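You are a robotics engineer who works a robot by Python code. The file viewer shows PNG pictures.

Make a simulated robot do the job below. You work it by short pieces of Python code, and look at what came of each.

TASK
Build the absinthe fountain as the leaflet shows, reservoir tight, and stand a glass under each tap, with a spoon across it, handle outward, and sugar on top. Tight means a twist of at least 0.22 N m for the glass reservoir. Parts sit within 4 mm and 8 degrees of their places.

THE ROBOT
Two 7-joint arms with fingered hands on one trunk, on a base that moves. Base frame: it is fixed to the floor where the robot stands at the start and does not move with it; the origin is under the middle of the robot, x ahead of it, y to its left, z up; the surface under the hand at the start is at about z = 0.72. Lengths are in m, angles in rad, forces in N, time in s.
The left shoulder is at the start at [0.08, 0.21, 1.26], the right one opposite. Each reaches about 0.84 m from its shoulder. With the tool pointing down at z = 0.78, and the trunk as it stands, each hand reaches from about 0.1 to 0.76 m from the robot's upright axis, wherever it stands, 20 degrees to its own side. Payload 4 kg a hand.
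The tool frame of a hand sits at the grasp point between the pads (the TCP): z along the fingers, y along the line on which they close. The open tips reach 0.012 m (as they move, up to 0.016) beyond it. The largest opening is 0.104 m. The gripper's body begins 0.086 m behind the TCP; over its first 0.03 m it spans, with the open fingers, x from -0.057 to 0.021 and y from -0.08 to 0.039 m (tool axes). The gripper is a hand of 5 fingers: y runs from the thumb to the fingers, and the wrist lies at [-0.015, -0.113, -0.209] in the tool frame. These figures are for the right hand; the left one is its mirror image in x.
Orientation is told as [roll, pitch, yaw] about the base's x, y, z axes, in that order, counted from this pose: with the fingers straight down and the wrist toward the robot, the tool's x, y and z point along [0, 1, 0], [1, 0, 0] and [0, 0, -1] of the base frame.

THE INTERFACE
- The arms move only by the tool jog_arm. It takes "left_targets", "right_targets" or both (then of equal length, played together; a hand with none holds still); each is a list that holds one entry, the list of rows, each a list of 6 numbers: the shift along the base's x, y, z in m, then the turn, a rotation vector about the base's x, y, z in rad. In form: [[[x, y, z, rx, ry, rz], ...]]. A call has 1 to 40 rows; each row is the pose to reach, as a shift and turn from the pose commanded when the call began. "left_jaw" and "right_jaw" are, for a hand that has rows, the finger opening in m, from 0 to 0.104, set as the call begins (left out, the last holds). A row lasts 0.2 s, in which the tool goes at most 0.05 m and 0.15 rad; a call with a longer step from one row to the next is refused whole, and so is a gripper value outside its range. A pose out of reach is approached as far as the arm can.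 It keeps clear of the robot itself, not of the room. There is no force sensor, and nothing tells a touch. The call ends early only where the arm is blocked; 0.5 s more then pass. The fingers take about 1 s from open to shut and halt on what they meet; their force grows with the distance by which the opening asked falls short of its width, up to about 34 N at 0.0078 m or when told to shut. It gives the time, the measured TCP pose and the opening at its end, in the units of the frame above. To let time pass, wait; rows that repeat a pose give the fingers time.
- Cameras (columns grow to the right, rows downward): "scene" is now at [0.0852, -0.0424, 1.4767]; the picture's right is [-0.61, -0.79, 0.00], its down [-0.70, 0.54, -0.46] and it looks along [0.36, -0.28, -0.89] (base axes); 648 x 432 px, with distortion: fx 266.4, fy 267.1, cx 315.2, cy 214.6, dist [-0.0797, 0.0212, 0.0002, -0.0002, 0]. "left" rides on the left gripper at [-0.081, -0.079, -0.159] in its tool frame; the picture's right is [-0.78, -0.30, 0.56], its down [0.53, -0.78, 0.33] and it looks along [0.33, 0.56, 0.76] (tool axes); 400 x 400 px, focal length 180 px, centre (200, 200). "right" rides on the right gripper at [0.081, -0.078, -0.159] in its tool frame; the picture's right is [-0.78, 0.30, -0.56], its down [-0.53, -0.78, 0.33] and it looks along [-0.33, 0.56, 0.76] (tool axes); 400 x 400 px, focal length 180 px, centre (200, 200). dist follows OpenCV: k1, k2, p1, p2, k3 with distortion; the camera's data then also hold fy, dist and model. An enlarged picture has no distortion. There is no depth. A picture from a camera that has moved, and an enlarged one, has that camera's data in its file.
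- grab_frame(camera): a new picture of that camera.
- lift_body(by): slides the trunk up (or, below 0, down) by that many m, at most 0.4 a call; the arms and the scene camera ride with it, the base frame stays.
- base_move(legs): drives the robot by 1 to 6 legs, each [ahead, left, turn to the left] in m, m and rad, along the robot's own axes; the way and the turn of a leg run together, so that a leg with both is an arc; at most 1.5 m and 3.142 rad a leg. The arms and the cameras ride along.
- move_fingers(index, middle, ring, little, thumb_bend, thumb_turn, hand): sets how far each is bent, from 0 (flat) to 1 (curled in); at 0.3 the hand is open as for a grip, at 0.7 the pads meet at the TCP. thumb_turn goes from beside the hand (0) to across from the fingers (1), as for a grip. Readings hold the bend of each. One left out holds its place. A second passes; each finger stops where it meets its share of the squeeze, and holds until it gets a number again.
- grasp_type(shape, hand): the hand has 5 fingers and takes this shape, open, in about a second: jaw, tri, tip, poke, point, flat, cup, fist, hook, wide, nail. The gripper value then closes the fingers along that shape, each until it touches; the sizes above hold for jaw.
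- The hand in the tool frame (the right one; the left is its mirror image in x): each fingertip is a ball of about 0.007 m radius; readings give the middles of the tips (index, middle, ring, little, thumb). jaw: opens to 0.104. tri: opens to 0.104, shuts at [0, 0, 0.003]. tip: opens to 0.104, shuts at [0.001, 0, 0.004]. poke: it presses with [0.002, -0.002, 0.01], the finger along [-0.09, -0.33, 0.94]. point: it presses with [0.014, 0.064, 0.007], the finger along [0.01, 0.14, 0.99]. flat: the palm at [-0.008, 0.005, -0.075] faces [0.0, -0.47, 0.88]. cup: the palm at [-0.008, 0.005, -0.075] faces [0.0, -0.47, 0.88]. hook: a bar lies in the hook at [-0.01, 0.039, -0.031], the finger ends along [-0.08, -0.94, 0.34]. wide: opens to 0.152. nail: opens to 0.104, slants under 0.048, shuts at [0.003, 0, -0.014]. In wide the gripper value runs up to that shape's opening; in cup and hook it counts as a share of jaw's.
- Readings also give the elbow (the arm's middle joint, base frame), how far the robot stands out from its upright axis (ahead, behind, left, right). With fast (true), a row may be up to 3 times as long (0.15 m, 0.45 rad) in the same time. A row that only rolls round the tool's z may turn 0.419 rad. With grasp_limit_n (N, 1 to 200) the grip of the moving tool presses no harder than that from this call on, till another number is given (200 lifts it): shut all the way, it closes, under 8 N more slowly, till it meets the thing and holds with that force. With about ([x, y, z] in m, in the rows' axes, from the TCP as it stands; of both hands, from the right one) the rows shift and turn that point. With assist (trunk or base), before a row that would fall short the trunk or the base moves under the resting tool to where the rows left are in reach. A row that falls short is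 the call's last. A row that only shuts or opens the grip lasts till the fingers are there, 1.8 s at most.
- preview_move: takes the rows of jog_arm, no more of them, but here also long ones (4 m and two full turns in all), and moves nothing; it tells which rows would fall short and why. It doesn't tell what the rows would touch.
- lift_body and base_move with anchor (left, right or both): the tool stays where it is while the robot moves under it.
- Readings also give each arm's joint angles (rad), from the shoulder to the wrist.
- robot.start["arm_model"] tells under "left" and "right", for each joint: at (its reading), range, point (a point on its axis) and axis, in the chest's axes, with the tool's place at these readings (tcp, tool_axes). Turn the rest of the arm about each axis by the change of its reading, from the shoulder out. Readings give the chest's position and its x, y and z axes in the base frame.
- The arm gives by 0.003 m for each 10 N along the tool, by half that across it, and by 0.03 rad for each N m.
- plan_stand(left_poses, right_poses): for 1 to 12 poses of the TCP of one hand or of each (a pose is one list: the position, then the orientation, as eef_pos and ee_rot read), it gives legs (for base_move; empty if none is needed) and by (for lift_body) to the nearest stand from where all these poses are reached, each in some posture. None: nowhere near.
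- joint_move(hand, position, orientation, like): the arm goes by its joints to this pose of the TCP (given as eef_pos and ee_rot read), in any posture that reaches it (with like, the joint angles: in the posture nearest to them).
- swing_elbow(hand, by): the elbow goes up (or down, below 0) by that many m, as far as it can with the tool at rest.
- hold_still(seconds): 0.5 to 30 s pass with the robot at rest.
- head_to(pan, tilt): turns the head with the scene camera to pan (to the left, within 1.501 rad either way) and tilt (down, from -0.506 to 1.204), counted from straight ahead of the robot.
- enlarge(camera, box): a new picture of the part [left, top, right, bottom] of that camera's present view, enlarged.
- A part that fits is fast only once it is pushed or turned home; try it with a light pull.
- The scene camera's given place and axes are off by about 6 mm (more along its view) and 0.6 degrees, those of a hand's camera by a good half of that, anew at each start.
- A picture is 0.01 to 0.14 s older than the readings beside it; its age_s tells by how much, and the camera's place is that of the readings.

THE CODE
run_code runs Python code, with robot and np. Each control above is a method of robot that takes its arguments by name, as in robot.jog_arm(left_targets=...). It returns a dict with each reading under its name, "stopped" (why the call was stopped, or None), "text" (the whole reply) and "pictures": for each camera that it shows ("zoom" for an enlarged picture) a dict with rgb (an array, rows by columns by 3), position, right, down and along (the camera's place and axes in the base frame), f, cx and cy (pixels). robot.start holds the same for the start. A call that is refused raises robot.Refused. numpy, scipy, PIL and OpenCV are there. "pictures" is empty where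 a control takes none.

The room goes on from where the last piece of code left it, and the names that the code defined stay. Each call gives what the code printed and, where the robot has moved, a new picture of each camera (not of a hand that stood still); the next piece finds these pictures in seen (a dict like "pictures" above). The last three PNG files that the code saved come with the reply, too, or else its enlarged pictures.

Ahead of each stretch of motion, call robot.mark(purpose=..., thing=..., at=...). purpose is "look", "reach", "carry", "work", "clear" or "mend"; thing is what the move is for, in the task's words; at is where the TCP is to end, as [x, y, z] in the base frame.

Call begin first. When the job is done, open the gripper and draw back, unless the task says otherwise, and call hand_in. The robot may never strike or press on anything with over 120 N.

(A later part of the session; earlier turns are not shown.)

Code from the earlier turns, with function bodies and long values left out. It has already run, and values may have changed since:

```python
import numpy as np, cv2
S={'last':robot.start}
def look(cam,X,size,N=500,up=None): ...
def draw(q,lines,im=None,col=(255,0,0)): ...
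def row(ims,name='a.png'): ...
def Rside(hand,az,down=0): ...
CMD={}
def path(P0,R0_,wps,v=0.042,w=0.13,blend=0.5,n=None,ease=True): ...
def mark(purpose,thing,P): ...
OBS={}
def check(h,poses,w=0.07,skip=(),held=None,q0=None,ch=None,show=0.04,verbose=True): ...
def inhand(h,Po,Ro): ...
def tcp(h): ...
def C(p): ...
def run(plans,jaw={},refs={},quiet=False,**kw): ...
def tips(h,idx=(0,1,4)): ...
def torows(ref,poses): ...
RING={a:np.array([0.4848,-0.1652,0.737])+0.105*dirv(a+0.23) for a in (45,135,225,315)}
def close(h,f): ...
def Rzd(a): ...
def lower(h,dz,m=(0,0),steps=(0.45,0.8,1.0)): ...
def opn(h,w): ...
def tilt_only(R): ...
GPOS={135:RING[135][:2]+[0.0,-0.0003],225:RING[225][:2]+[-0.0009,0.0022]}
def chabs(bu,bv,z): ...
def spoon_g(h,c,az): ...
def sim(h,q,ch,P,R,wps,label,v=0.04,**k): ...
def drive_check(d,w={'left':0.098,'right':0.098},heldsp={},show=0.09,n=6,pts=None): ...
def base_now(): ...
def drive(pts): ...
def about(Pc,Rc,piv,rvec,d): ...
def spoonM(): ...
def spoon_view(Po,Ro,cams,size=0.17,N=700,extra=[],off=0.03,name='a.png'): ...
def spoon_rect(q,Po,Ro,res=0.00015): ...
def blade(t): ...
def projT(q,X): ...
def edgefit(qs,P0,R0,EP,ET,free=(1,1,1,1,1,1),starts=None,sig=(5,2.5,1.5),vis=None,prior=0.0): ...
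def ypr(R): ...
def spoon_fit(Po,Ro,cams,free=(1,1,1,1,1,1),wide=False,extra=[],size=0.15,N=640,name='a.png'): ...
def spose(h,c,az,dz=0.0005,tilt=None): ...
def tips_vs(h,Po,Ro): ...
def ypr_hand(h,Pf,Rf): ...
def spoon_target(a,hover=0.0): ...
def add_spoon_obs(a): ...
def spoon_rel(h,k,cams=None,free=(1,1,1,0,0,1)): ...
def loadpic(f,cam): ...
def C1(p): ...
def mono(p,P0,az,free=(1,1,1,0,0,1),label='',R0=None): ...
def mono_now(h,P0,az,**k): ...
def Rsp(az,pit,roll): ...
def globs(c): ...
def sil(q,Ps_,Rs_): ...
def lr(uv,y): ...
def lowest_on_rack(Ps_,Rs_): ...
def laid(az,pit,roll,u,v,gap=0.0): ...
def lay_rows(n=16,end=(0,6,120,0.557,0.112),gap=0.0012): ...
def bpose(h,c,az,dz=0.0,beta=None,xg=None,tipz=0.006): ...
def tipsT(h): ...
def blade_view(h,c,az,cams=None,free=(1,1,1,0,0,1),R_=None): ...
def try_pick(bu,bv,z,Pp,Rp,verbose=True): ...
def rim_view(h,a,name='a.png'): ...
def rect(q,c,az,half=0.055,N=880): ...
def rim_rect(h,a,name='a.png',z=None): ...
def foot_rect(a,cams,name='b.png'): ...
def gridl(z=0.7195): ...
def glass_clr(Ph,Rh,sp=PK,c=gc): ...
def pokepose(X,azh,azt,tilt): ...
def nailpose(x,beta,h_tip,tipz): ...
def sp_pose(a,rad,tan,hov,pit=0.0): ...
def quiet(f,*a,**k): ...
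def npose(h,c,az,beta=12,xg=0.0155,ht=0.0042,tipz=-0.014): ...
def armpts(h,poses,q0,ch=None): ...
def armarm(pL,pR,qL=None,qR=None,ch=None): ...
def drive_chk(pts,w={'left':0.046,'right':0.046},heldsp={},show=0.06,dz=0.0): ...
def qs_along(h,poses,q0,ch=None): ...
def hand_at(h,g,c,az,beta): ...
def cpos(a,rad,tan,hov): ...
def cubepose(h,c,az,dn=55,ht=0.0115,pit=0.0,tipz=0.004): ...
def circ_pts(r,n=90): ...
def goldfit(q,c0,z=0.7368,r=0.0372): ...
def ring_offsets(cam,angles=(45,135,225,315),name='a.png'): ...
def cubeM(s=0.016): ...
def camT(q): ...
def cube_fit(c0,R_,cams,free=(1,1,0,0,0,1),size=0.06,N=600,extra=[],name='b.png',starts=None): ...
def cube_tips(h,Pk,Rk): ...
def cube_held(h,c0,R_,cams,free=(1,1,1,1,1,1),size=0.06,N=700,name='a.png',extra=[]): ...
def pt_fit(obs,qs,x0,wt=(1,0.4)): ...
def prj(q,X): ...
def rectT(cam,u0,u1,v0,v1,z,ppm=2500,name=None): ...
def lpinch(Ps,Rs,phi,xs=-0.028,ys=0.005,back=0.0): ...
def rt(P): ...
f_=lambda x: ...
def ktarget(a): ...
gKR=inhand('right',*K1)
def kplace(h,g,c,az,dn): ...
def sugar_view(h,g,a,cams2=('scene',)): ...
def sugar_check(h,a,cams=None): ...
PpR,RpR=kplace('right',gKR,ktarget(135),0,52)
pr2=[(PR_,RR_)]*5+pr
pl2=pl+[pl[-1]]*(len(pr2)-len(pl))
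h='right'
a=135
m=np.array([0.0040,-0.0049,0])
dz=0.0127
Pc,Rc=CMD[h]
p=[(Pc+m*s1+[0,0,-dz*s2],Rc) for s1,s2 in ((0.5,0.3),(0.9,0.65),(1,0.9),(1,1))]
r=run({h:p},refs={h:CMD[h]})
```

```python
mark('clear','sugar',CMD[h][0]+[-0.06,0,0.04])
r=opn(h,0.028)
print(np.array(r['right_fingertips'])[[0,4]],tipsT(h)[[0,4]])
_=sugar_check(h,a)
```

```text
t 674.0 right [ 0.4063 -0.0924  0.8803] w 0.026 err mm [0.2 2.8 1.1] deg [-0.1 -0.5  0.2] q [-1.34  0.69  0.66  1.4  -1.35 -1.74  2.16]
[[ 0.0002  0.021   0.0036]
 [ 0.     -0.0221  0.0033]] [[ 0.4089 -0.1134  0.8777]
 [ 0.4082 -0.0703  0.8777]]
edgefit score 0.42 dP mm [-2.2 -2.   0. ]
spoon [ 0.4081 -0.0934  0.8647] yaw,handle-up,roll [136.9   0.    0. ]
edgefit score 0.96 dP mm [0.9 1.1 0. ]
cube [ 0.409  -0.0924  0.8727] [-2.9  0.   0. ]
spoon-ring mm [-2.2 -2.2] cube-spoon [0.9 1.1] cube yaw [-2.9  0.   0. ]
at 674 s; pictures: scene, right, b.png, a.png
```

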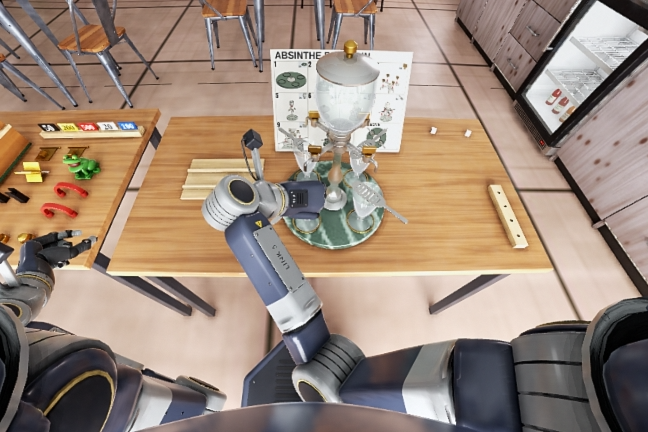

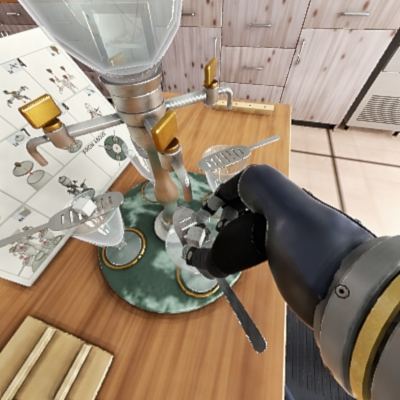

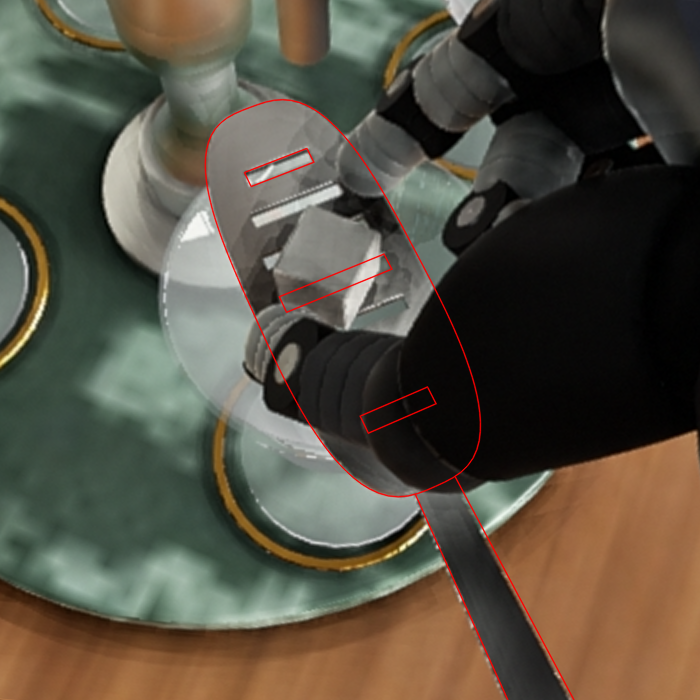

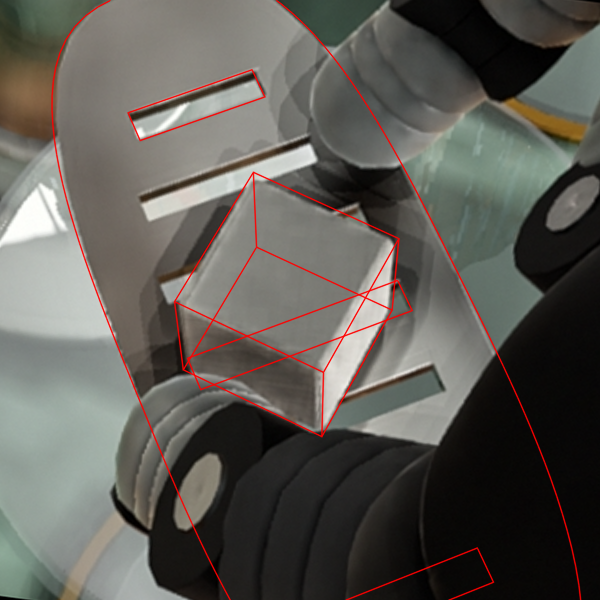

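```python
OBS['K135']=('box',ktarget(135),(0.018,0.018,0.016),Rzd(0))
K2=cube_fit(np.array([0.801,-0.5528,0.7275]),Rzd(-17),('scene',),size=0.08,name='a.png')[:2]
K3=cube_fit(np.array([0.7909,-0.683,0.7275]),Rzd(-29),('scene',),size=0.08,name='b.png')[:2]
Pc,Rc=CMD['right']
pr=[(Pc+[-0.003,0,0.004],Rc),(Pc+[-0.012,0,0.015],Rc)]
PW,RW=np.array([0.47,-0.44,0.90]),Rside('right',55,50)
pr+=path(pr[-1][0],Rc,[(Pc+[-0.05,-0.015,0.035],Rc),(np.array([0.345,-0.22,0.915]),Rside('right',5,48)),(np.array([0.375,-0.38,0.915]),Rside('right',30,48)),(PW,RW)])
qW=check('right',pr,0.03,show=0.035)
print(len(pr),robot.preview_move(right_targets=[torows(CMD['right'],pr)])['text'].splitlines()[0])
b0=base_now()[0]
for C_ in ((0.05,-0.35),(0.08,-0.35),(0.08,-0.30),(0.09,-0.40)):
  for cz in (1.15,):
    ch=chabs(*C_,cz); sh=np.r_[np.array(C_)-b0,cz-1.15]; print('=====',C_,cz)
    Pg,Rg=cubepose('right',K2[0],73,52,0.010); Pp,Rp=cubepose('right',ktarget(315),90,52,0.010)
    Pg3,Rg3=cubepose('right',K3[0],61,52,0.010); Pp3,Rp3=cubepose('right',ktarget(225),90,52,0.010)
    q_=check('right',path(PW+sh,RW,[(Pg+[-0.01,-0.01,0.05],Rg),(Pg,Rg)]),0.036,q0=qW,ch=ch,show=0.03,skip=('c2','c3','table'))
    q_=check('right',path(Pg,Rg,[(Pg+[-0.01,0,0.06],Rg),(Pp+[0.03,-0.15,0.04],Rp),(Pp+[0,-0.035,0.028],Rp),(Pp,Rp)]),0.03,q0=q_,ch=ch,show=0.03,skip=('c2','c3','table'))
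    q_=check('right',path(Pp,Rp,[(Pp+[0,-0.05,0.035],Rp),(Pp+[0.05,-0.2,0.04],Rp),(Pg3+[-0.01,0.0,0.05],Rg3),(Pg3,Rg3)]),0.036,q0=q_,ch=ch,show=0.03,skip=('c2','c3','table','Sb315','G315'))
    q_=check('right',path(Pg3,Rg3,[(Pg3+[-0.01,0,0.06],Rg3),(Pp3+[0.05,-0.18,0.04],Rp3),(Pp3+[0,-0.035,0.028],Rp3),(Pp3,Rp3)]),0.03,q0=q_,ch=ch,show=0.03,skip=('c2','c3','table'))
```

```text
edgefit score 1.08 dP mm [-0.3  0.3  0. ]
cube [ 0.8007 -0.5525  0.7275] [-18.2   0.    0. ]
edgefit score 1.10 dP mm [-0.3 -0.   0. ]
cube [ 0.7906 -0.683   0.7275] [-29.3   0.    0. ]
right 15 rows; ik err 0.000 max dq 0.56 marg 0.15 | end q=[-0.19  0.65  1.05  1.73  0.19 -1.54 -0.02] ep=0.000 er=0.00 marg=0.47 elbow=[ 0.17 -0.26  0.91] wrist=[ 0.29 -0.49  1.05]
   near: ['K135/hand 0mm r0 s16', 'Sb135/hand 7mm r0 s16', 'G135/hand 8mm r0 s16', 'Sh135/hand 22mm r0 s16', 'arm135/hand 33mm r0 s20']
15 every row is in reach
===== (0.05, -0.35) 1.15
right 10 rows; ik err 0.000 max dq 0.26 marg 0.14 | end q=[ 0.1   1.05  0.87  0.18  0.14 -0.61 -0.37] ep=0.000 er=0.00 marg=0.14 elbow=[ 0.38 -0.57  0.99] wrist=[ 0.65 -0.66  0.89]
   near: []
right 15 rows; ik err 0.000 max dq 0.24 marg 0.24 | end q=[-1.08  0.57  0.78  1.62 -0.02 -1.21  0.43] ep=0.000 er=0.00 marg=0.79 elbow=[ 0.19 -0.42  0.89] wrist=[ 0.45 -0.38  1.03]
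   near: ['Sb315/hand 1mm r14 s16', 'G315/hand 2mm r14 s16', 'Sh315/hand 17mm r14 s14', 'res/hand 25mm r14 s28', 'arm315/hand 29mm r14 s20']
right 17 rows; ik err 0.000 max dq 0.23 marg 0.16 | end q=[ 0.28  1.05  0.92  0.19  0.09 -0.61 -0.35] ep=0.000 er=0.00 marg=0.16 elbow=[ 0.37 -0.62  0.99] wrist=[ 0.62 -0.75  0.89]
   near: ['Sh315/hand 19mm r0 s0']
right 19 rows; ik err 0.000 max dq 0.24 marg 0.26 | end q=[-1.47  0.12  0.7   2.07 -0.11 -1.27  0.94] ep=0.000 er=0.00 marg=0.40 elbow=[ 0.12 -0.54  0.85] wrist=[ 0.3  -0.38  1.03]
   near: ['Sb225/hand 1mm r18 s16', 'G225/hand 2mm r18 s16', 'Sh225/hand 19mm r17 s16', 'arm225/hand 29mm r18 s20']
===== (0.08, -0.35) 1.15
right 9 rows; ik err 0.000 max dq 0.21 marg 0.49 | end q=[-0.05  0.91  0.9   0.54  0.18 -0.79 -0.34] ep=0.000 er=0.00 marg=0.50 elbow=[ 0.38 -0.53  0.96] wrist=[ 0.65 -0.66  0.89]
   near: []
right 15 rows; ik err 0.000 max dq 0.19 marg 0.46 | end q=[-1.16  0.48  0.78  1.73 -0.02 -1.23  0.51] ep=0.000 er=0.00 marg=0.71 elbow=[ 0.19 -0.44  0.88] wrist=[ 0.45 -0.38  1.03]
   near: ['Sb315/hand 1mm r14 s16', 'G315/hand 2mm r14 s16', 'Sh315/hand 17mm r14 s14', 'res/hand 25mm r14 s28', 'arm315/hand 29mm r14 s20']
right 17 rows; ik err 0.000 max dq 0.18 marg 0.39 | end q=[ 0.14  0.92  0.95  0.53  0.14 -0.78 -0.36] ep=0.000 er=0.00 marg=0.49 elbow=[ 0.39 -0.58  0.96] wrist=[ 0.62 -0.75  0.89]
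   near: ['Sh315/hand 19mm r0 s0']
right 19 rows; ik err 0.000 max dq 0.20 marg 0.23 | end q=[-1.49  0.03  0.59  2.13 -0.17 -1.28  1.08] ep=0.000 er=0.00 marg=0.38 elbow=[ 0.14 -0.57  0.85] wrist=[ 0.3  -0.38  1.03]
   near: ['Sb225/hand 1mm r18 s16', 'G225/hand 2mm r18 s16', 'Sh225/hand 19mm r17 s16', 'arm225/hand 29mm r18 s20']
===== (0.08, -0.3) 1.15
right 9 rows; ik err 0.000 max dq 0.23 marg 0.39 | end q=[ 0.1   0.96  0.89  0.42  0.19 -0.81 -0.44] ep=0.000 er=0.00 marg=0.39 elbow=[ 0.4  -0.52  0.97] wrist=[ 0.65 -0.66  0.89]
   near: []
right 15 rows; ik err 0.000 max dq 0.21 marg 0.37 | end q=[-1.09  0.42  0.83  1.82  0.1  -1.3   0.41] ep=0.000 er=0.00 marg=0.71 elbow=[ 0.19 -0.41  0.87] wrist=[ 0.45 -0.38  1.03]
   near: ['Sb315/hand 1mm r14 s16', 'G315/hand 2mm r14 s16', 'Sh315/hand 17mm r14 s14', 'res/hand 25mm r14 s28', 'arm315/hand 29mm r14 s20']
right 17 rows; ik err 0.000 max dq 0.22 marg 0.26 | end q=[ 0.34  1.01  0.93  0.3   0.13 -0.74 -0.45] ep=0.000 er=0.00 marg=0.26 elbow=[ 0.4  -0.58  0.98] wrist=[ 0.62 -0.75  0.89]
   near: ['Sh315/hand 19mm r0 s0']
right 19 rows; ik err 0.000 max dq 0.23 marg 0.18 | end q=[-1.35 -0.13  0.57  2.25 -0.03 -1.25  1.03] ep=0.000 er=0.00 marg=0.32 elbow=[ 0.13 -0.56  0.86] wrist=[ 0.3  -0.38  1.03]
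   near: ['Sb225/hand 1mm r18 s16', 'G225/hand 2mm r18 s16', 'Sh225/hand 19mm r17 s16', 'arm225/hand 29mm r18 s20']
===== (0.09, -0.4) 1.15
right 10 rows; ik err 0.000 max dq 0.18 marg 0.49 | end q=[-0.21  0.84  0.9   0.68  0.17 -0.77 -0.23] ep=0.000 er=0.00 marg=0.64 elbow=[ 0.37 -0.55  0.94] wrist=[ 0.65 -0.66  0.89]
   near: []
right 15 rows; ik err 0.000 max dq 0.17 marg 0.54 | end q=[-1.24  0.54  0.74  1.65 -0.14 -1.17  0.62] ep=0.000 er=0.00 marg=0.63 elbow=[ 0.2  -0.47  0.89] wrist=[ 0.45 -0.38  1.03]
   near: ['Sb315/hand 1mm r14 s16', 'G315/hand 2mm r14 s16', 'Sh315/hand 17mm r14 s14', 'res/hand 25mm r14 s28', 'arm315/hand 29mm r14 s20']
right 17 rows; ik err 0.000 max dq 0.16 marg 0.46 | end q=[-0.05  0.83  0.98  0.74  0.15 -0.8  -0.26] ep=0.000 er=0.00 marg=0.70 elbow=[ 0.38 -0.58  0.94] wrist=[ 0.62 -0.75  0.89]
   near: ['Sh315/hand 19mm r0 s0']
right 19 rows; ik err 0.000 max dq 0.17 marg 0.25 | end q=[-1.6   0.17  0.59  2.01 -0.32 -1.28  1.14] ep=0.000 er=0.00 marg=0.27 elbow=[ 0.15 -0.58  0.85] wrist=[ 0.3  -0.38  1.03]
   near: ['Sb225/hand 1mm r18 s16', 'G225/hand 2mm r18 s16', 'Sh225/hand 19mm r17 s16', 'arm225/hand 29mm r18 s20']
at 674 s; pictures: scene, a.png, b.png
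```

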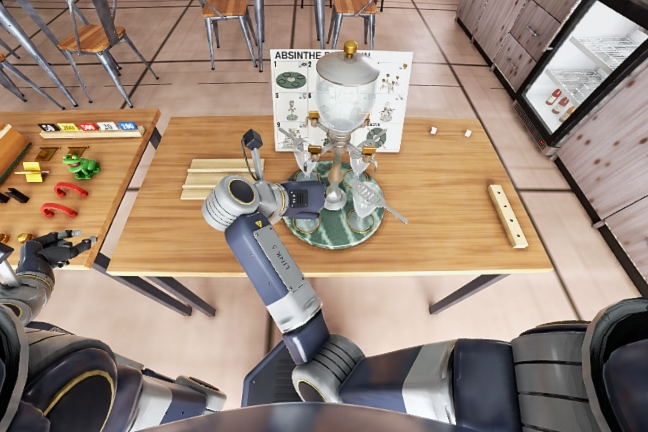

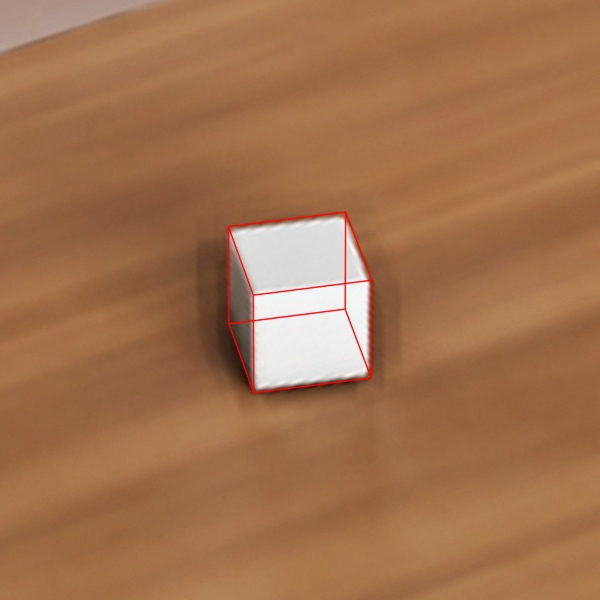

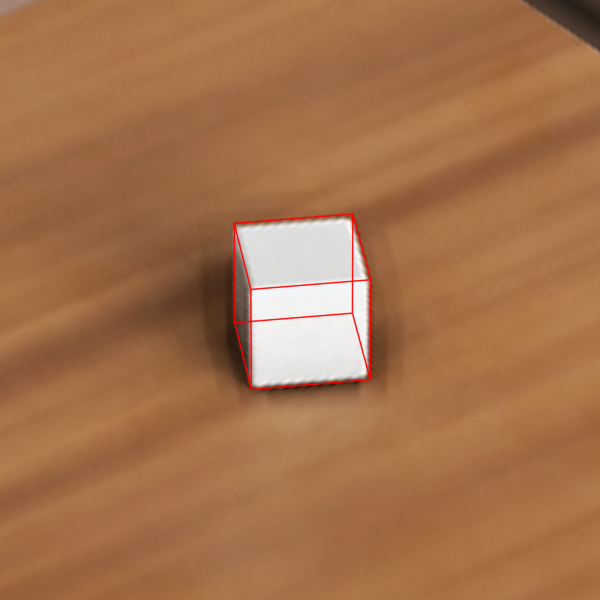

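```python
def dqs(h,p,q0=None,ch=None):
    qq=qs_along(h,p,np.array(S['last'][h+'_joint angles']) if q0 is None else q0,ch); qq=np.array(qq)
    return np.round(np.abs(np.diff(qq,axis=0)).max(1),2), qq
for wps in ([(np.array([0.345,-0.22,0.912]),Rside('right',0,50)),(np.array([0.365,-0.40,0.905]),Rside('right',0,50)),(np.array([0.44,-0.47,0.89]),Rside('right',25,48))],
            [(np.array([0.345,-0.22,0.912]),Rside('right',0,46)),(np.array([0.375,-0.40,0.905]),Rside('right',8,42)),(np.array([0.46,-0.46,0.89]),Rside('right',45,42))]):
    pr=[(Pc+[-0.003,0,0.004],Rc),(Pc+[-0.012,0,0.015],Rc)]
    pr+=path(pr[-1][0],Rc,[(Pc+[-0.05,-0.015,0.035],Rc)]+wps)
    qW=check('right',pr,0.03,show=0.035); d_,qq=dqs('right',pr); print(d_, qq[:,5].round(2))
```

```text
right 16 rows; ik err 0.000 max dq 0.32 marg 0.14 | end q=[-0.5   0.38  1.13  1.96 -0.05 -1.22  0.61] ep=0.000 er=0.00 marg=0.61 elbow=[ 0.09 -0.24  0.87] wrist=[ 0.26 -0.43  1.04]
   near: ['K135/hand 0mm r0 s16', 'Sb135/hand 7mm r0 s16', 'G135/hand 8mm r0 s16', 'Sh135/hand 22mm r0 s16', 'Sh225/hand 30mm r8 s16', 'arm135/hand 33mm r0 s20']
[0.04 0.04 0.11 0.14 0.13 0.11 0.09 0.11 0.12 0.13 0.16 0.25 0.32 0.22 0.07] [-1.75 -1.78 -1.8  -1.85 -1.87 -1.86 -1.84 -1.8  -1.74 -1.68 -1.58 -1.45 -1.31 -1.23 -1.21 -1.22]
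right 18 rows; ik err 0.000 max dq 0.24 marg 0.15 | end q=[-1.54 -0.73  1.73  1.78  0.77 -0.83  1.06] ep=0.000 er=0.00 marg=0.33 elbow=[-0.02 -0.5   0.93] wrist=[ 0.26 -0.5   1.02]
   near: ['K135/hand 0mm r0 s16', 'Sb135/hand 7mm r0 s16', 'G135/hand 8mm r0 s16', 'Sh135/hand 22mm r0 s16', 'Sh225/hand 31mm r8 s16', 'arm135/hand 33mm r0 s20']
[0.04 0.04 0.11 0.14 0.14 0.13 0.13 0.15 0.17 0.18 0.19 0.21 0.24 0.24 0.24 0.18 0.06] [-1.75 -1.78 -1.8  -1.85 -1.86 -1.85 -1.82 -1.77 -1.7  -1.61 -1.49 -1.34 -1.21 -1.11 -1.02 -0.92 -0.85 -0.83]
at 674 s; pictures: none, as the robot has not moved
```

```python
wps=[(np.array([0.345,-0.22,0.912]),Rside('right',0,50)),(np.array([0.365,-0.40,0.908]),Rside('right',0,50)),(np.array([0.44,-0.47,0.89]),Rside('right',25,48))]
pr=[(Pc+[-0.003,0,0.004],Rc),(Pc+[-0.012,0,0.015],Rc)]
pr+=path(pr[-1][0],Rc,[(Pc+[-0.05,-0.015,0.035],Rc)]+wps)
pv=robot.preview_move(right_targets=[torows(CMD['right'],pr)])['text']; print(pv.splitlines()[0])
if pv.startswith('every row'):
    mark('clear','sugar',pr[-1][0])
    r=run({'right':pr},refs={'right':CMD['right']})
    drive_chk([(0.08,-0.36)],w={'left':0.03,'right':0.03},show=0.09)
    q2=look('scene',np.r_[0.4848,-0.1652,0.86],0.42,1000); row([draw(q2,[])],'b.png')
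```

```text
every row is in reach
t 677.8 right [ 0.4398 -0.4705  0.8895] w 0.026 err mm [-0.2 -0.5 -0.5] deg [-0.  -0.6  0.4] q [-0.52  0.37  1.14  1.97 -0.04 -1.22  0.62]
left []
right [('table/arm', (82, [0.08, -0.36]))]
at 678 s; pictures: scene, right, b.png
```

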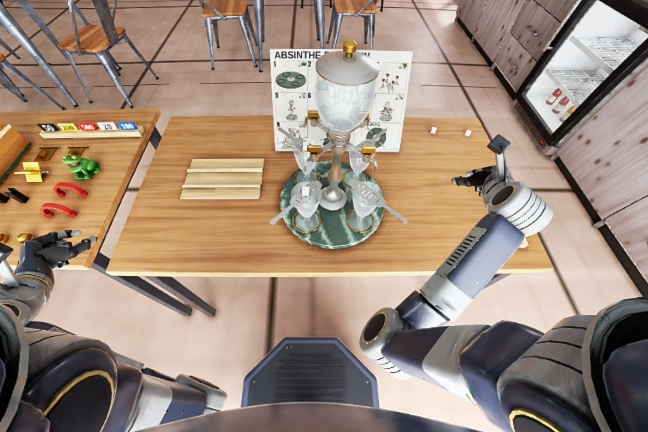

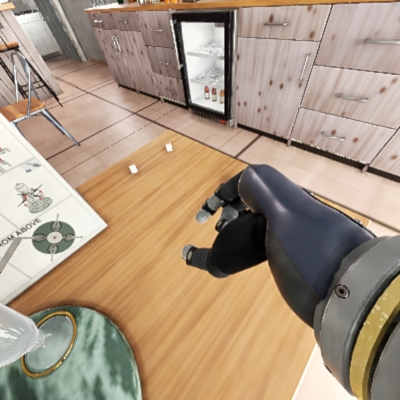

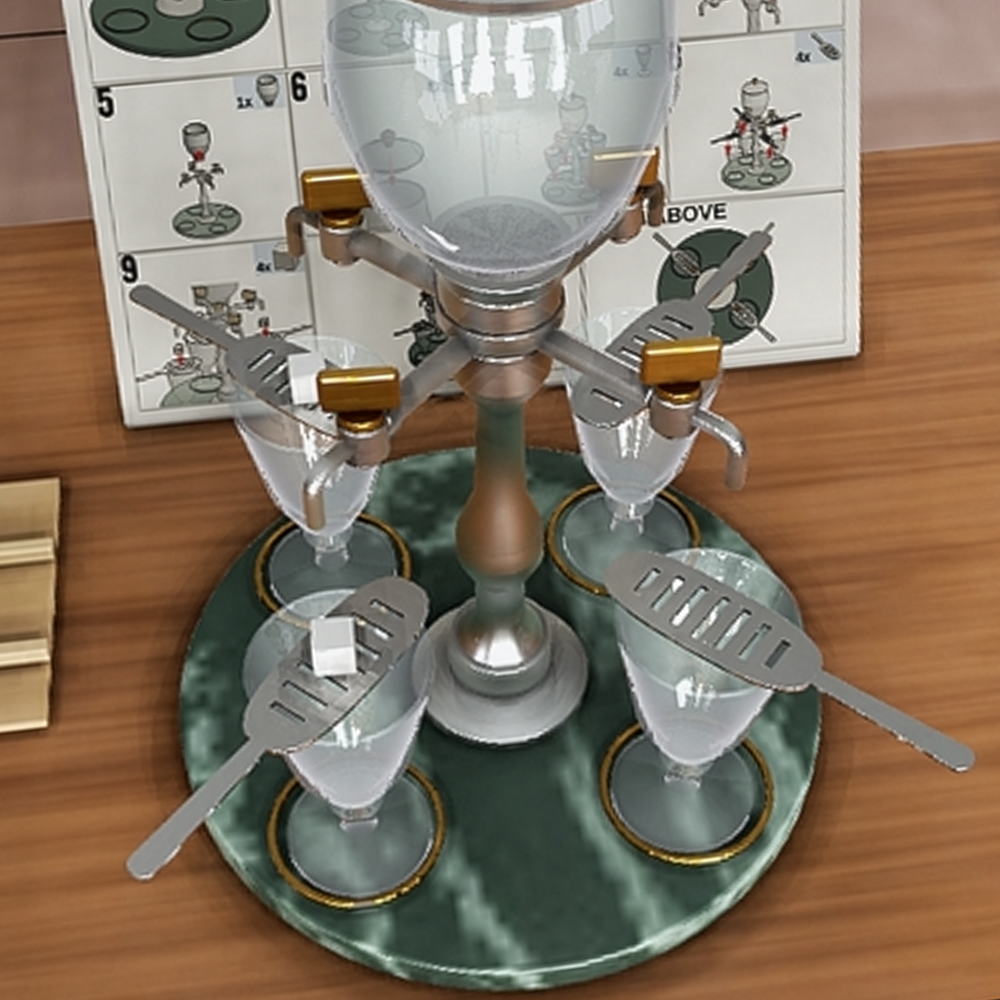

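```python
mark('reach','sugar',K2[0])
r=drive([(0.08,-0.36)])
K2=cube_fit(K2[0],K2[1],('scene',),size=0.08,name='a.png')[:2]
h='right'
Pg,Rg=cubepose(h,K2[0],72,52,0.010)
p=path(*tcp(h),[(Pg+[-0.015,-0.02,0.06],Rg),(Pg+[0,0,0.019],Rg)])
check(h,p,0.036,show=0.04)
print(robot.preview_move(right_targets=[torows(tcp(h),p)])['text'].splitlines()[0])
```

```text
t 680.3 stopped: None
  left [0.4465 0.1306 0.8704] w 0.0291 tip q [-0.108, -0.065, 1.349, 1.962, 0.845, -1.155, 0.342] elbow [ 0.14 -0.17  0.85]
  right [ 0.5928 -0.7312  0.8873] w 0.026 tip q [-0.518, 0.37, 1.136, 1.972, -0.044, -1.213, 0.618] elbow [ 0.24 -0.51  0.87]
base (array([ 0.0761, -0.3616]), -0.010000000000000009)
edgefit score 1.02 dP mm [-0.3  0.2  0. ]
cube [ 0.8004 -0.5523  0.7275] [-18.3   0.    0. ]
right 10 rows; ik err 0.000 max dq 0.21 marg 0.63 | end q=[-0.11  0.87  0.79  0.66  0.21 -0.83 -0.21] ep=0.000 er=0.00 marg=0.63 elbow=[ 0.37 -0.53  0.95] wrist=[ 0.65 -0.65  0.91]
   near: ['c2/hand 11mm r9 s16', 'table/hand 20mm r9 s16']
every row is in reach
at 680 s; pictures: scene, right, left, a.png
```

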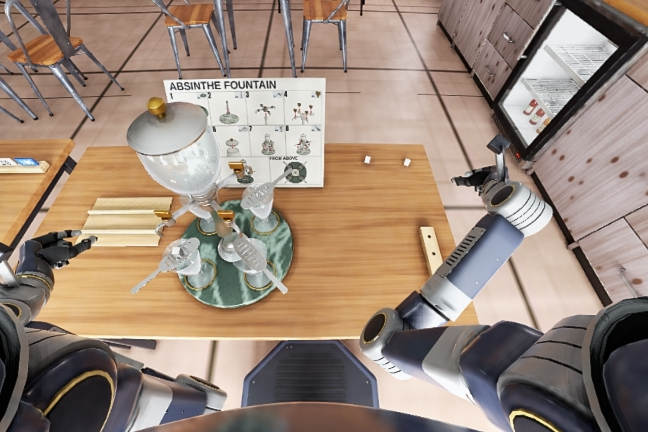

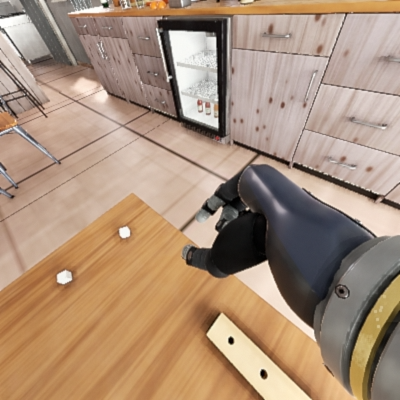

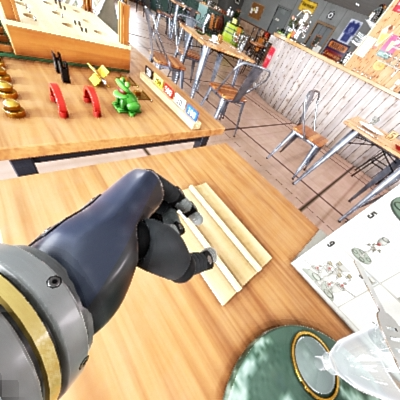

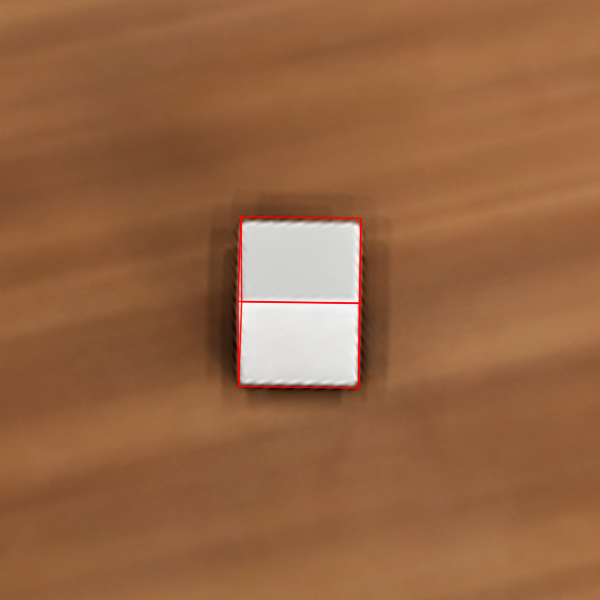

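```python
r=run({h:p},jaw={h:0.036})
K2=cube_fit(K2[0],K2[1],(h,),extra=tips(h,(0,4)),name='a.png')[:2]; ct_=cube_tips(h,*K2); print(ct_)
```

```text
t 682.7 right [ 0.7999 -0.553   0.7517] w 0.0327 err mm [0.2 1.6 0.1] deg [-0.1 -0.  -0.1] q [-0.12  0.84  0.76  0.7   0.23 -0.84 -0.18]
edgefit score 1.02 dP mm [ 1.1 -0.3  0. ]
cube [ 0.8015 -0.5526  0.7275] [-18.   0.   0.]
tips rel cube (fwd,y,up) mm [[1.4, 23.3, 21.2], [1.3, -27.4, 22.4]] mid [ 1.4 -2.1 21.8]
(array([ 0.0014, -0.0021,  0.0218]), array([ 0.3111,  0.9504, -0.    ]), array([ 0.9504, -0.3111,  0.    ]))
at 683 s; pictures: scene, right, a.png
```

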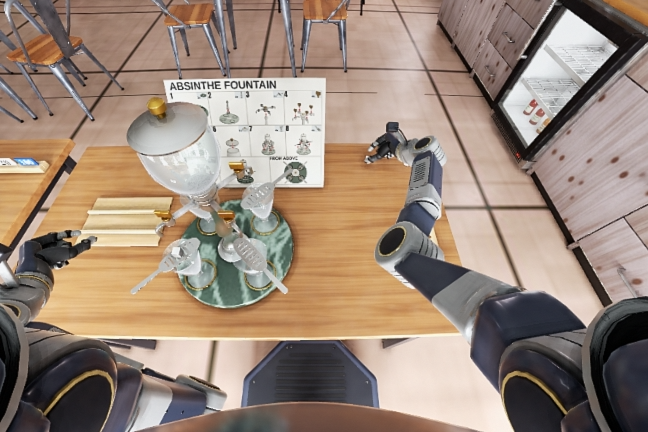

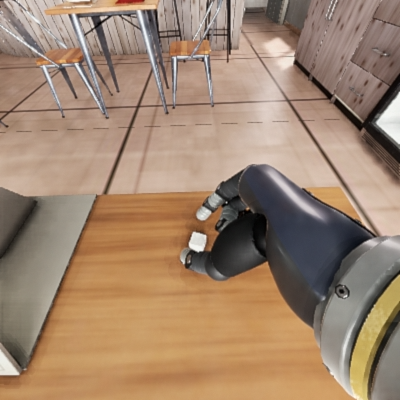

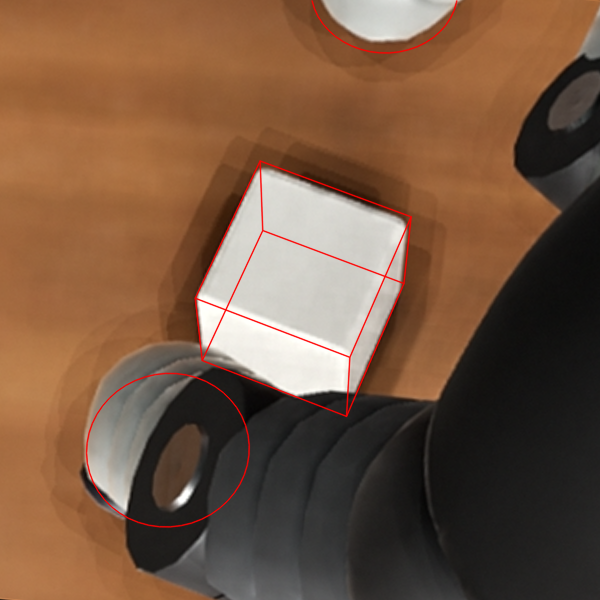

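```python
def pinch_cube(h,K,ct_):
    m=(0.0004-ct_[0][0])*ct_[1]+(0.0005-ct_[0][1])*ct_[2]
    lower(h,ct_[0][2]-0.0021,m[:2]); cube_tips(h,*K)
    close(h,6)
    K=cube_held(h,K[0],K[1],(h,),free=(1,1,0,0,0,1),name='b.png',extra=tips(h,(0,4)))[:2]; cube_tips(h,*K)
    return K
K2=pinch_cube(h,K2,ct_)
gKR=inhand(h,*K2); OBS.pop('c2',None)
a=315
Pp,Rp=kplace(h,gKR,ktarget(a),90,52); PR_,RR_=tcp(h)
p=path(PR_,RR_,[(PR_+[-0.005,0,0.05],RR_),(Pp+[0.045,-0.16,0.04],Rp),(Pp+[0,-0.035,0.028],Rp),(Pp+[0,-0.006,0.013],Rp)])
check(h,p,0.02,show=0.04)
print(robot.preview_move(right_targets=[torows(tcp(h),p)])['text'].splitlines()[0])
```

```text
t 683.6 right [ 0.8007 -0.5549  0.7336] w 0.0327 err mm [-1.   1.5  1.6] deg [-0.1 -0.  -0.1] q [-0.08  0.85  0.76  0.61  0.25 -0.78 -0.24]
tips rel cube (fwd,y,up) mm [[-0.1, 24.7, 3.0], [-0.2, -26.0, 4.3]] mid [-0.1 -0.7  3.7]
t 685.1 right [ 0.8012 -0.556   0.7328] w 0.0105 err mm [-0.6  0.4  0.8] deg [-0.1  0.1 -0.2] q [-0.08  0.85  0.76  0.61  0.25 -0.78 -0.24]
[[ 0.0012  0.0132  0.0048]
 [-0.0089 -0.0029 -0.0513]
 [ 0.0004 -0.0136  0.0028]]
edgefit score 0.75 dP mm [ 2.6 -1.6  0. ]
cube [ 0.8041 -0.5541  0.7275] [-16.7   0.    0. ]
tips rel cube (fwd,y,up) mm [[1.3, 11.0, 2.2], [-0.6, -15.8, 3.3]] mid [ 0.3 -2.4  2.8]
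right 14 rows; ik err 0.000 max dq 0.19 marg 0.50 | end q=[-1.03  0.45  0.56  1.76 -0.03 -1.27  0.64] ep=0.000 er=0.00 marg=0.74 elbow=[ 0.21 -0.47  0.87] wrist=[ 0.44 -0.39  1.05]
   near: ['table/hand 12mm r0 s16', 'Sb315/hand 15mm r13 s16', 'G315/hand 16mm r13 s16', 'Sh315/hand 27mm r12 s0', 'res/hand 30mm r13 s28', 'arm315/hand 32mm r13 s20', 'spout315/hand 35mm r13 s2']
every row is in reach
at 685 s; pictures: scene, right, b.png
```

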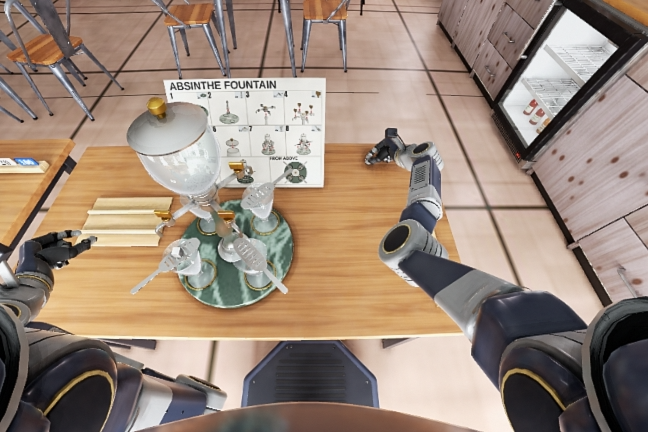

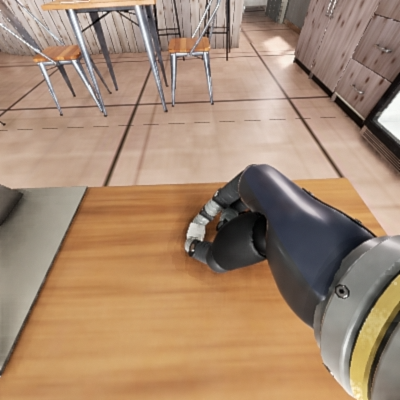

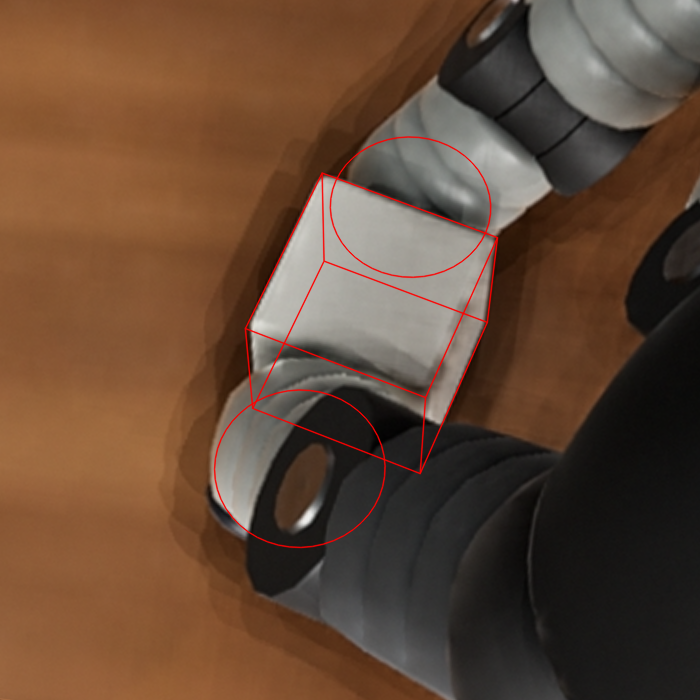

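```python
mark('carry','sugar',Pp)
r=run({h:p})
print(np.array(r['right_fingertips'])[[0,4]])
Ps,Rs,Pk,Rk=sugar_view(h,gKR,a)
_=ring_offsets('right',angles=(315,225),name='c.png')
```

```text
t 688.9 right [ 0.5564 -0.247   0.8917] w 0.0111 err mm [-0.7  0.7  0.7] deg [ 0.2 -0.1  0.2] q [-1.06  0.46  0.6   1.76 -0.03 -1.27  0.63]
[[ 0.0014  0.0128  0.0042]
 [ 0.0005 -0.0142  0.0037]]
edgefit score 0.42 dP mm [-1.1 -0.6  0. ]
spoon [ 0.5581 -0.2406  0.8647] yaw,handle-up,roll [-44.1   0.    0. ]
edgefit score 0.75 dP mm [0.2 0.2 0. ]
cube [ 0.5589 -0.2442  0.8864] [0.4 0.2 0.3]
spoon-ring mm [-1.2 -1.5] cube(FK)-spoon [ 0.6 -3.8 13.7] cube(fit)-spoon [ 0.8 -3.5 13.7] cube yaw [0.4 0.2 0.3]
315 ring off u,v mm [1.3 0.5] score 0.60
225 ring off u,v mm [1.6 0.8] score 0.53
at 689 s; pictures: scene, right, b.png, a.png, c.png
```

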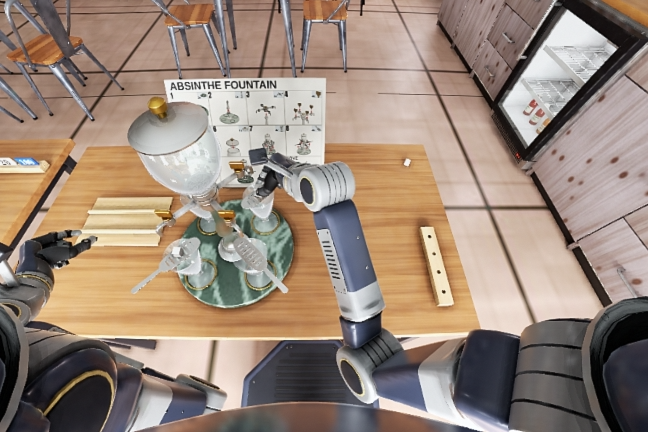

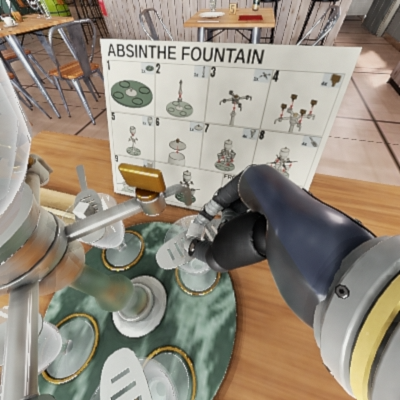

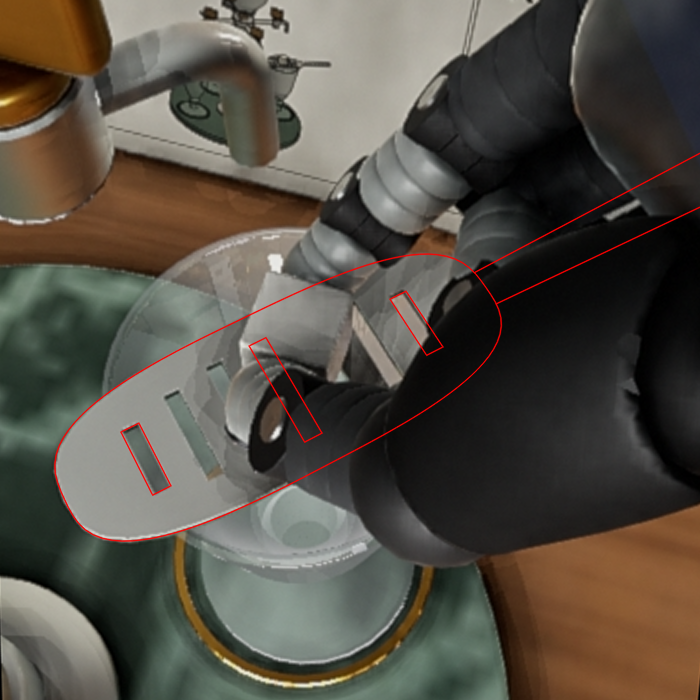

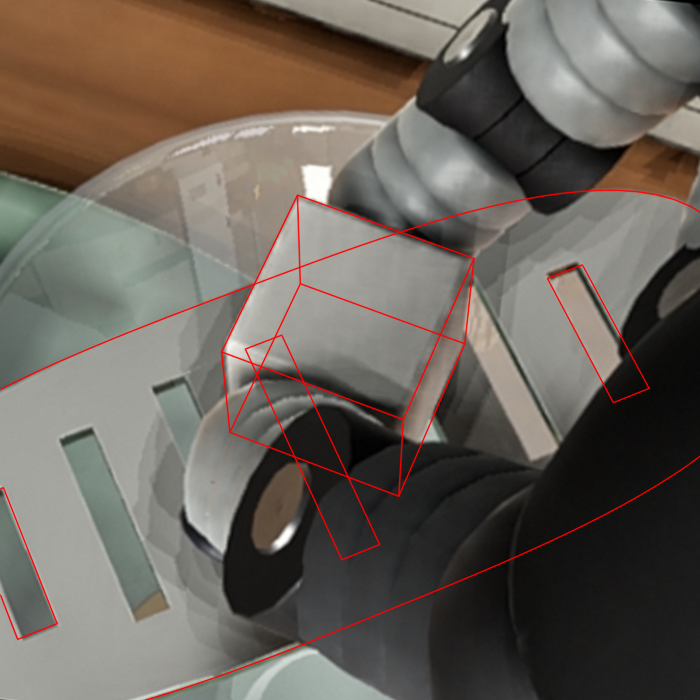

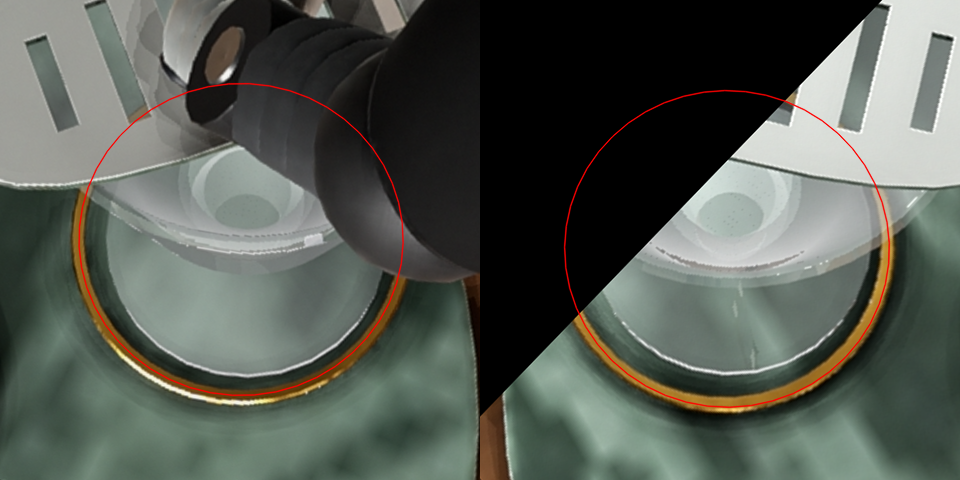

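```python
m=np.array([0.0007,0.0042,0]); dz=0.0125
Pc,Rc=CMD[h]
p=[(Pc+m*s1+[0,0,-dz*s2],Rc) for s1,s2 in ((0.5,0.3),(0.9,0.65),(1,0.9),(1,1))]
r=run({h:p},refs={h:CMD[h]})
Ps,Rs,Pk,Rk=sugar_view(h,gKR,a); print(tipsT(h)[[0,4]])
```

```text
t 690.1 right [ 0.5584 -0.2444  0.878 ] w 0.0111 err mm [ 0.6 -0.8 -0.4] deg [ 0.2 -0.1  0.2] q [-1.07  0.44  0.6   1.74 -0.03 -1.22  0.64]
edgefit score 0.43 dP mm [-0.4 -1.6  0. ]
spoon [ 0.5588 -0.2416  0.8647] yaw,handle-up,roll [-44.   0.   0.]
edgefit score 0.80 dP mm [0.2 0.2 0. ]
cube [ 0.5608 -0.2416  0.8728] [1.  0.1 0.3]
spoon-ring mm [-0.6 -2.5] cube(FK)-spoon [ 1.9 -0.1  0.1] cube(fit)-spoon [2.1 0.  0.1] cube yaw [1.  0.1 0.3]
[[ 0.5712 -0.2409  0.8756]
 [ 0.5442 -0.2414  0.8754]]
at 690 s; pictures: scene, right, b.png, a.png
```

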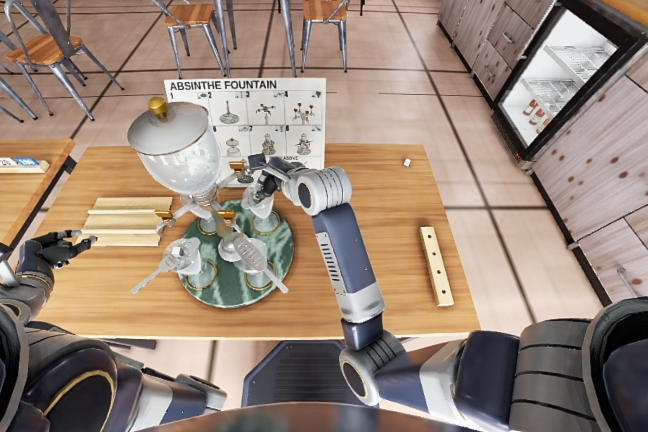

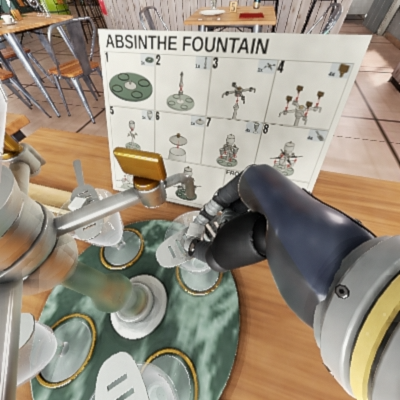

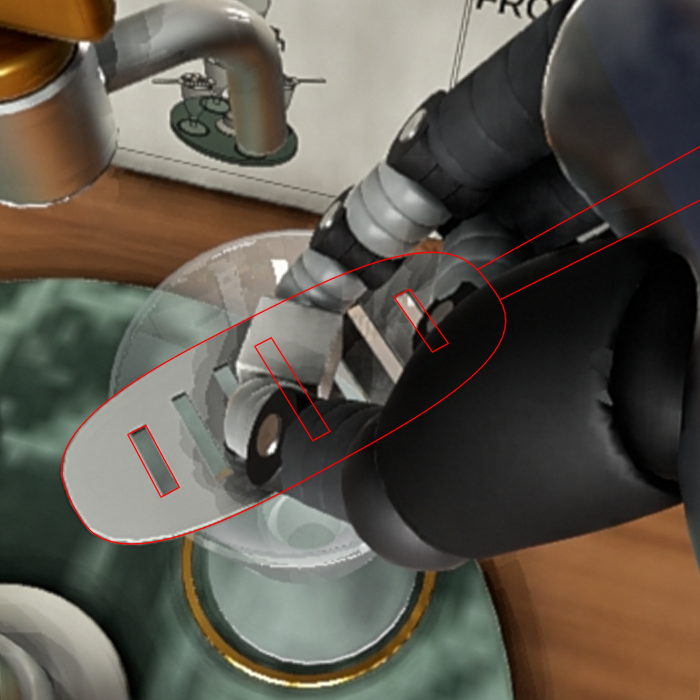

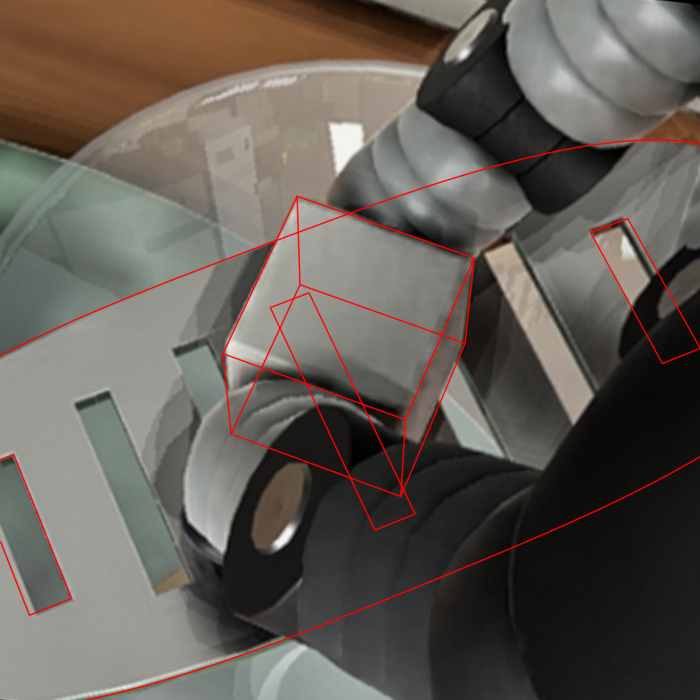

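```python
mark('clear','sugar',CMD[h][0]+[0,-0.06,0.04])
r=opn(h,0.028)
print(np.array(r['right_fingertips'])[[0,4]],tipsT(h)[[0,4]])
_=sugar_check(h,a)
OBS['K315']=('box',ktarget(315),(0.018,0.018,0.016),Rzd(0))
K3=cube_fit(K3[0],K3[1],('scene',),size=0.08,name='c.png')[:2]
Pc,Rc=CMD[h]
Pg,Rg=cubepose(h,K3[0],61,52,0.010)
p=[(Pc+[0.001,-0.003,0.004],Rc),(Pc+[0.002,-0.012,0.015],Rc)]
p+=path(p[-1][0],Rc,[(Pc+[0.005,-0.055,0.035],Rc),(Pc+[0.05,-0.19,0.035],Rside(h,85,52)),(Pg+[-0.02,0.015,0.06],Rg),(Pg+[0,0,0.019],Rg)])
check(h,p,0.036,show=0.04)
print(len(p),robot.preview_move(right_targets=[torows(CMD[h],p)])['text'].splitlines()[0])
```

```text
t 691.5 right [ 0.5585 -0.2444  0.8781] w 0.0267 err mm [ 0.7 -0.9 -0.3] deg [ 0.2 -0.1  0.2] q [-1.07  0.44  0.6   1.74 -0.03 -1.22  0.64]
[[ 0.      0.0228  0.0039]
 [ 0.0001 -0.0223  0.0027]] [[ 0.5813 -0.2424  0.8751]
 [ 0.5362 -0.2422  0.876 ]]
edgefit score 0.46 dP mm [-0.7 -1.7  0. ]
spoon [ 0.5585 -0.2417  0.8647] yaw,handle-up,roll [-43.9   0.    0. ]
edgefit score 0.88 dP mm [ 0.8 -0.3  0. ]
cube [ 0.5593 -0.242   0.8727] [2.3 0.  0. ]
spoon-ring mm [-0.8 -2.6] cube-spoon [ 0.8 -0.3] cube yaw [2.3 0.  0. ]
edgefit score 1.02 dP mm [-0.4  0.2  0. ]
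cube [ 0.7902 -0.6829  0.7275] [-29.3   0.    0. ]
right 18 rows; ik err 0.000 max dq 0.18 marg 0.48 | end q=[ 0.1   0.89  0.85  0.64  0.18 -0.83 -0.25] ep=0.000 er=0.00 marg=0.61 elbow=[ 0.38 -0.58  0.95] wrist=[ 0.62 -0.75  0.91]
   near: ['Sb315/hand 7mm r0 s16', 'G315/hand 7mm r0 s16', 'K315/hand 7mm r0 s0', 'c3/hand 11mm r17 s16', 'Sh315/hand 20mm r0 s1', 'table/hand 20mm r17 s16', 'res/hand 28mm r0 s28', 'arm315/hand 32mm r0 s20', 'spout315/hand 36mm r0 s20']
18 every row is in reach
at 692 s; pictures: scene, right, b.png, a.png, c.png
```

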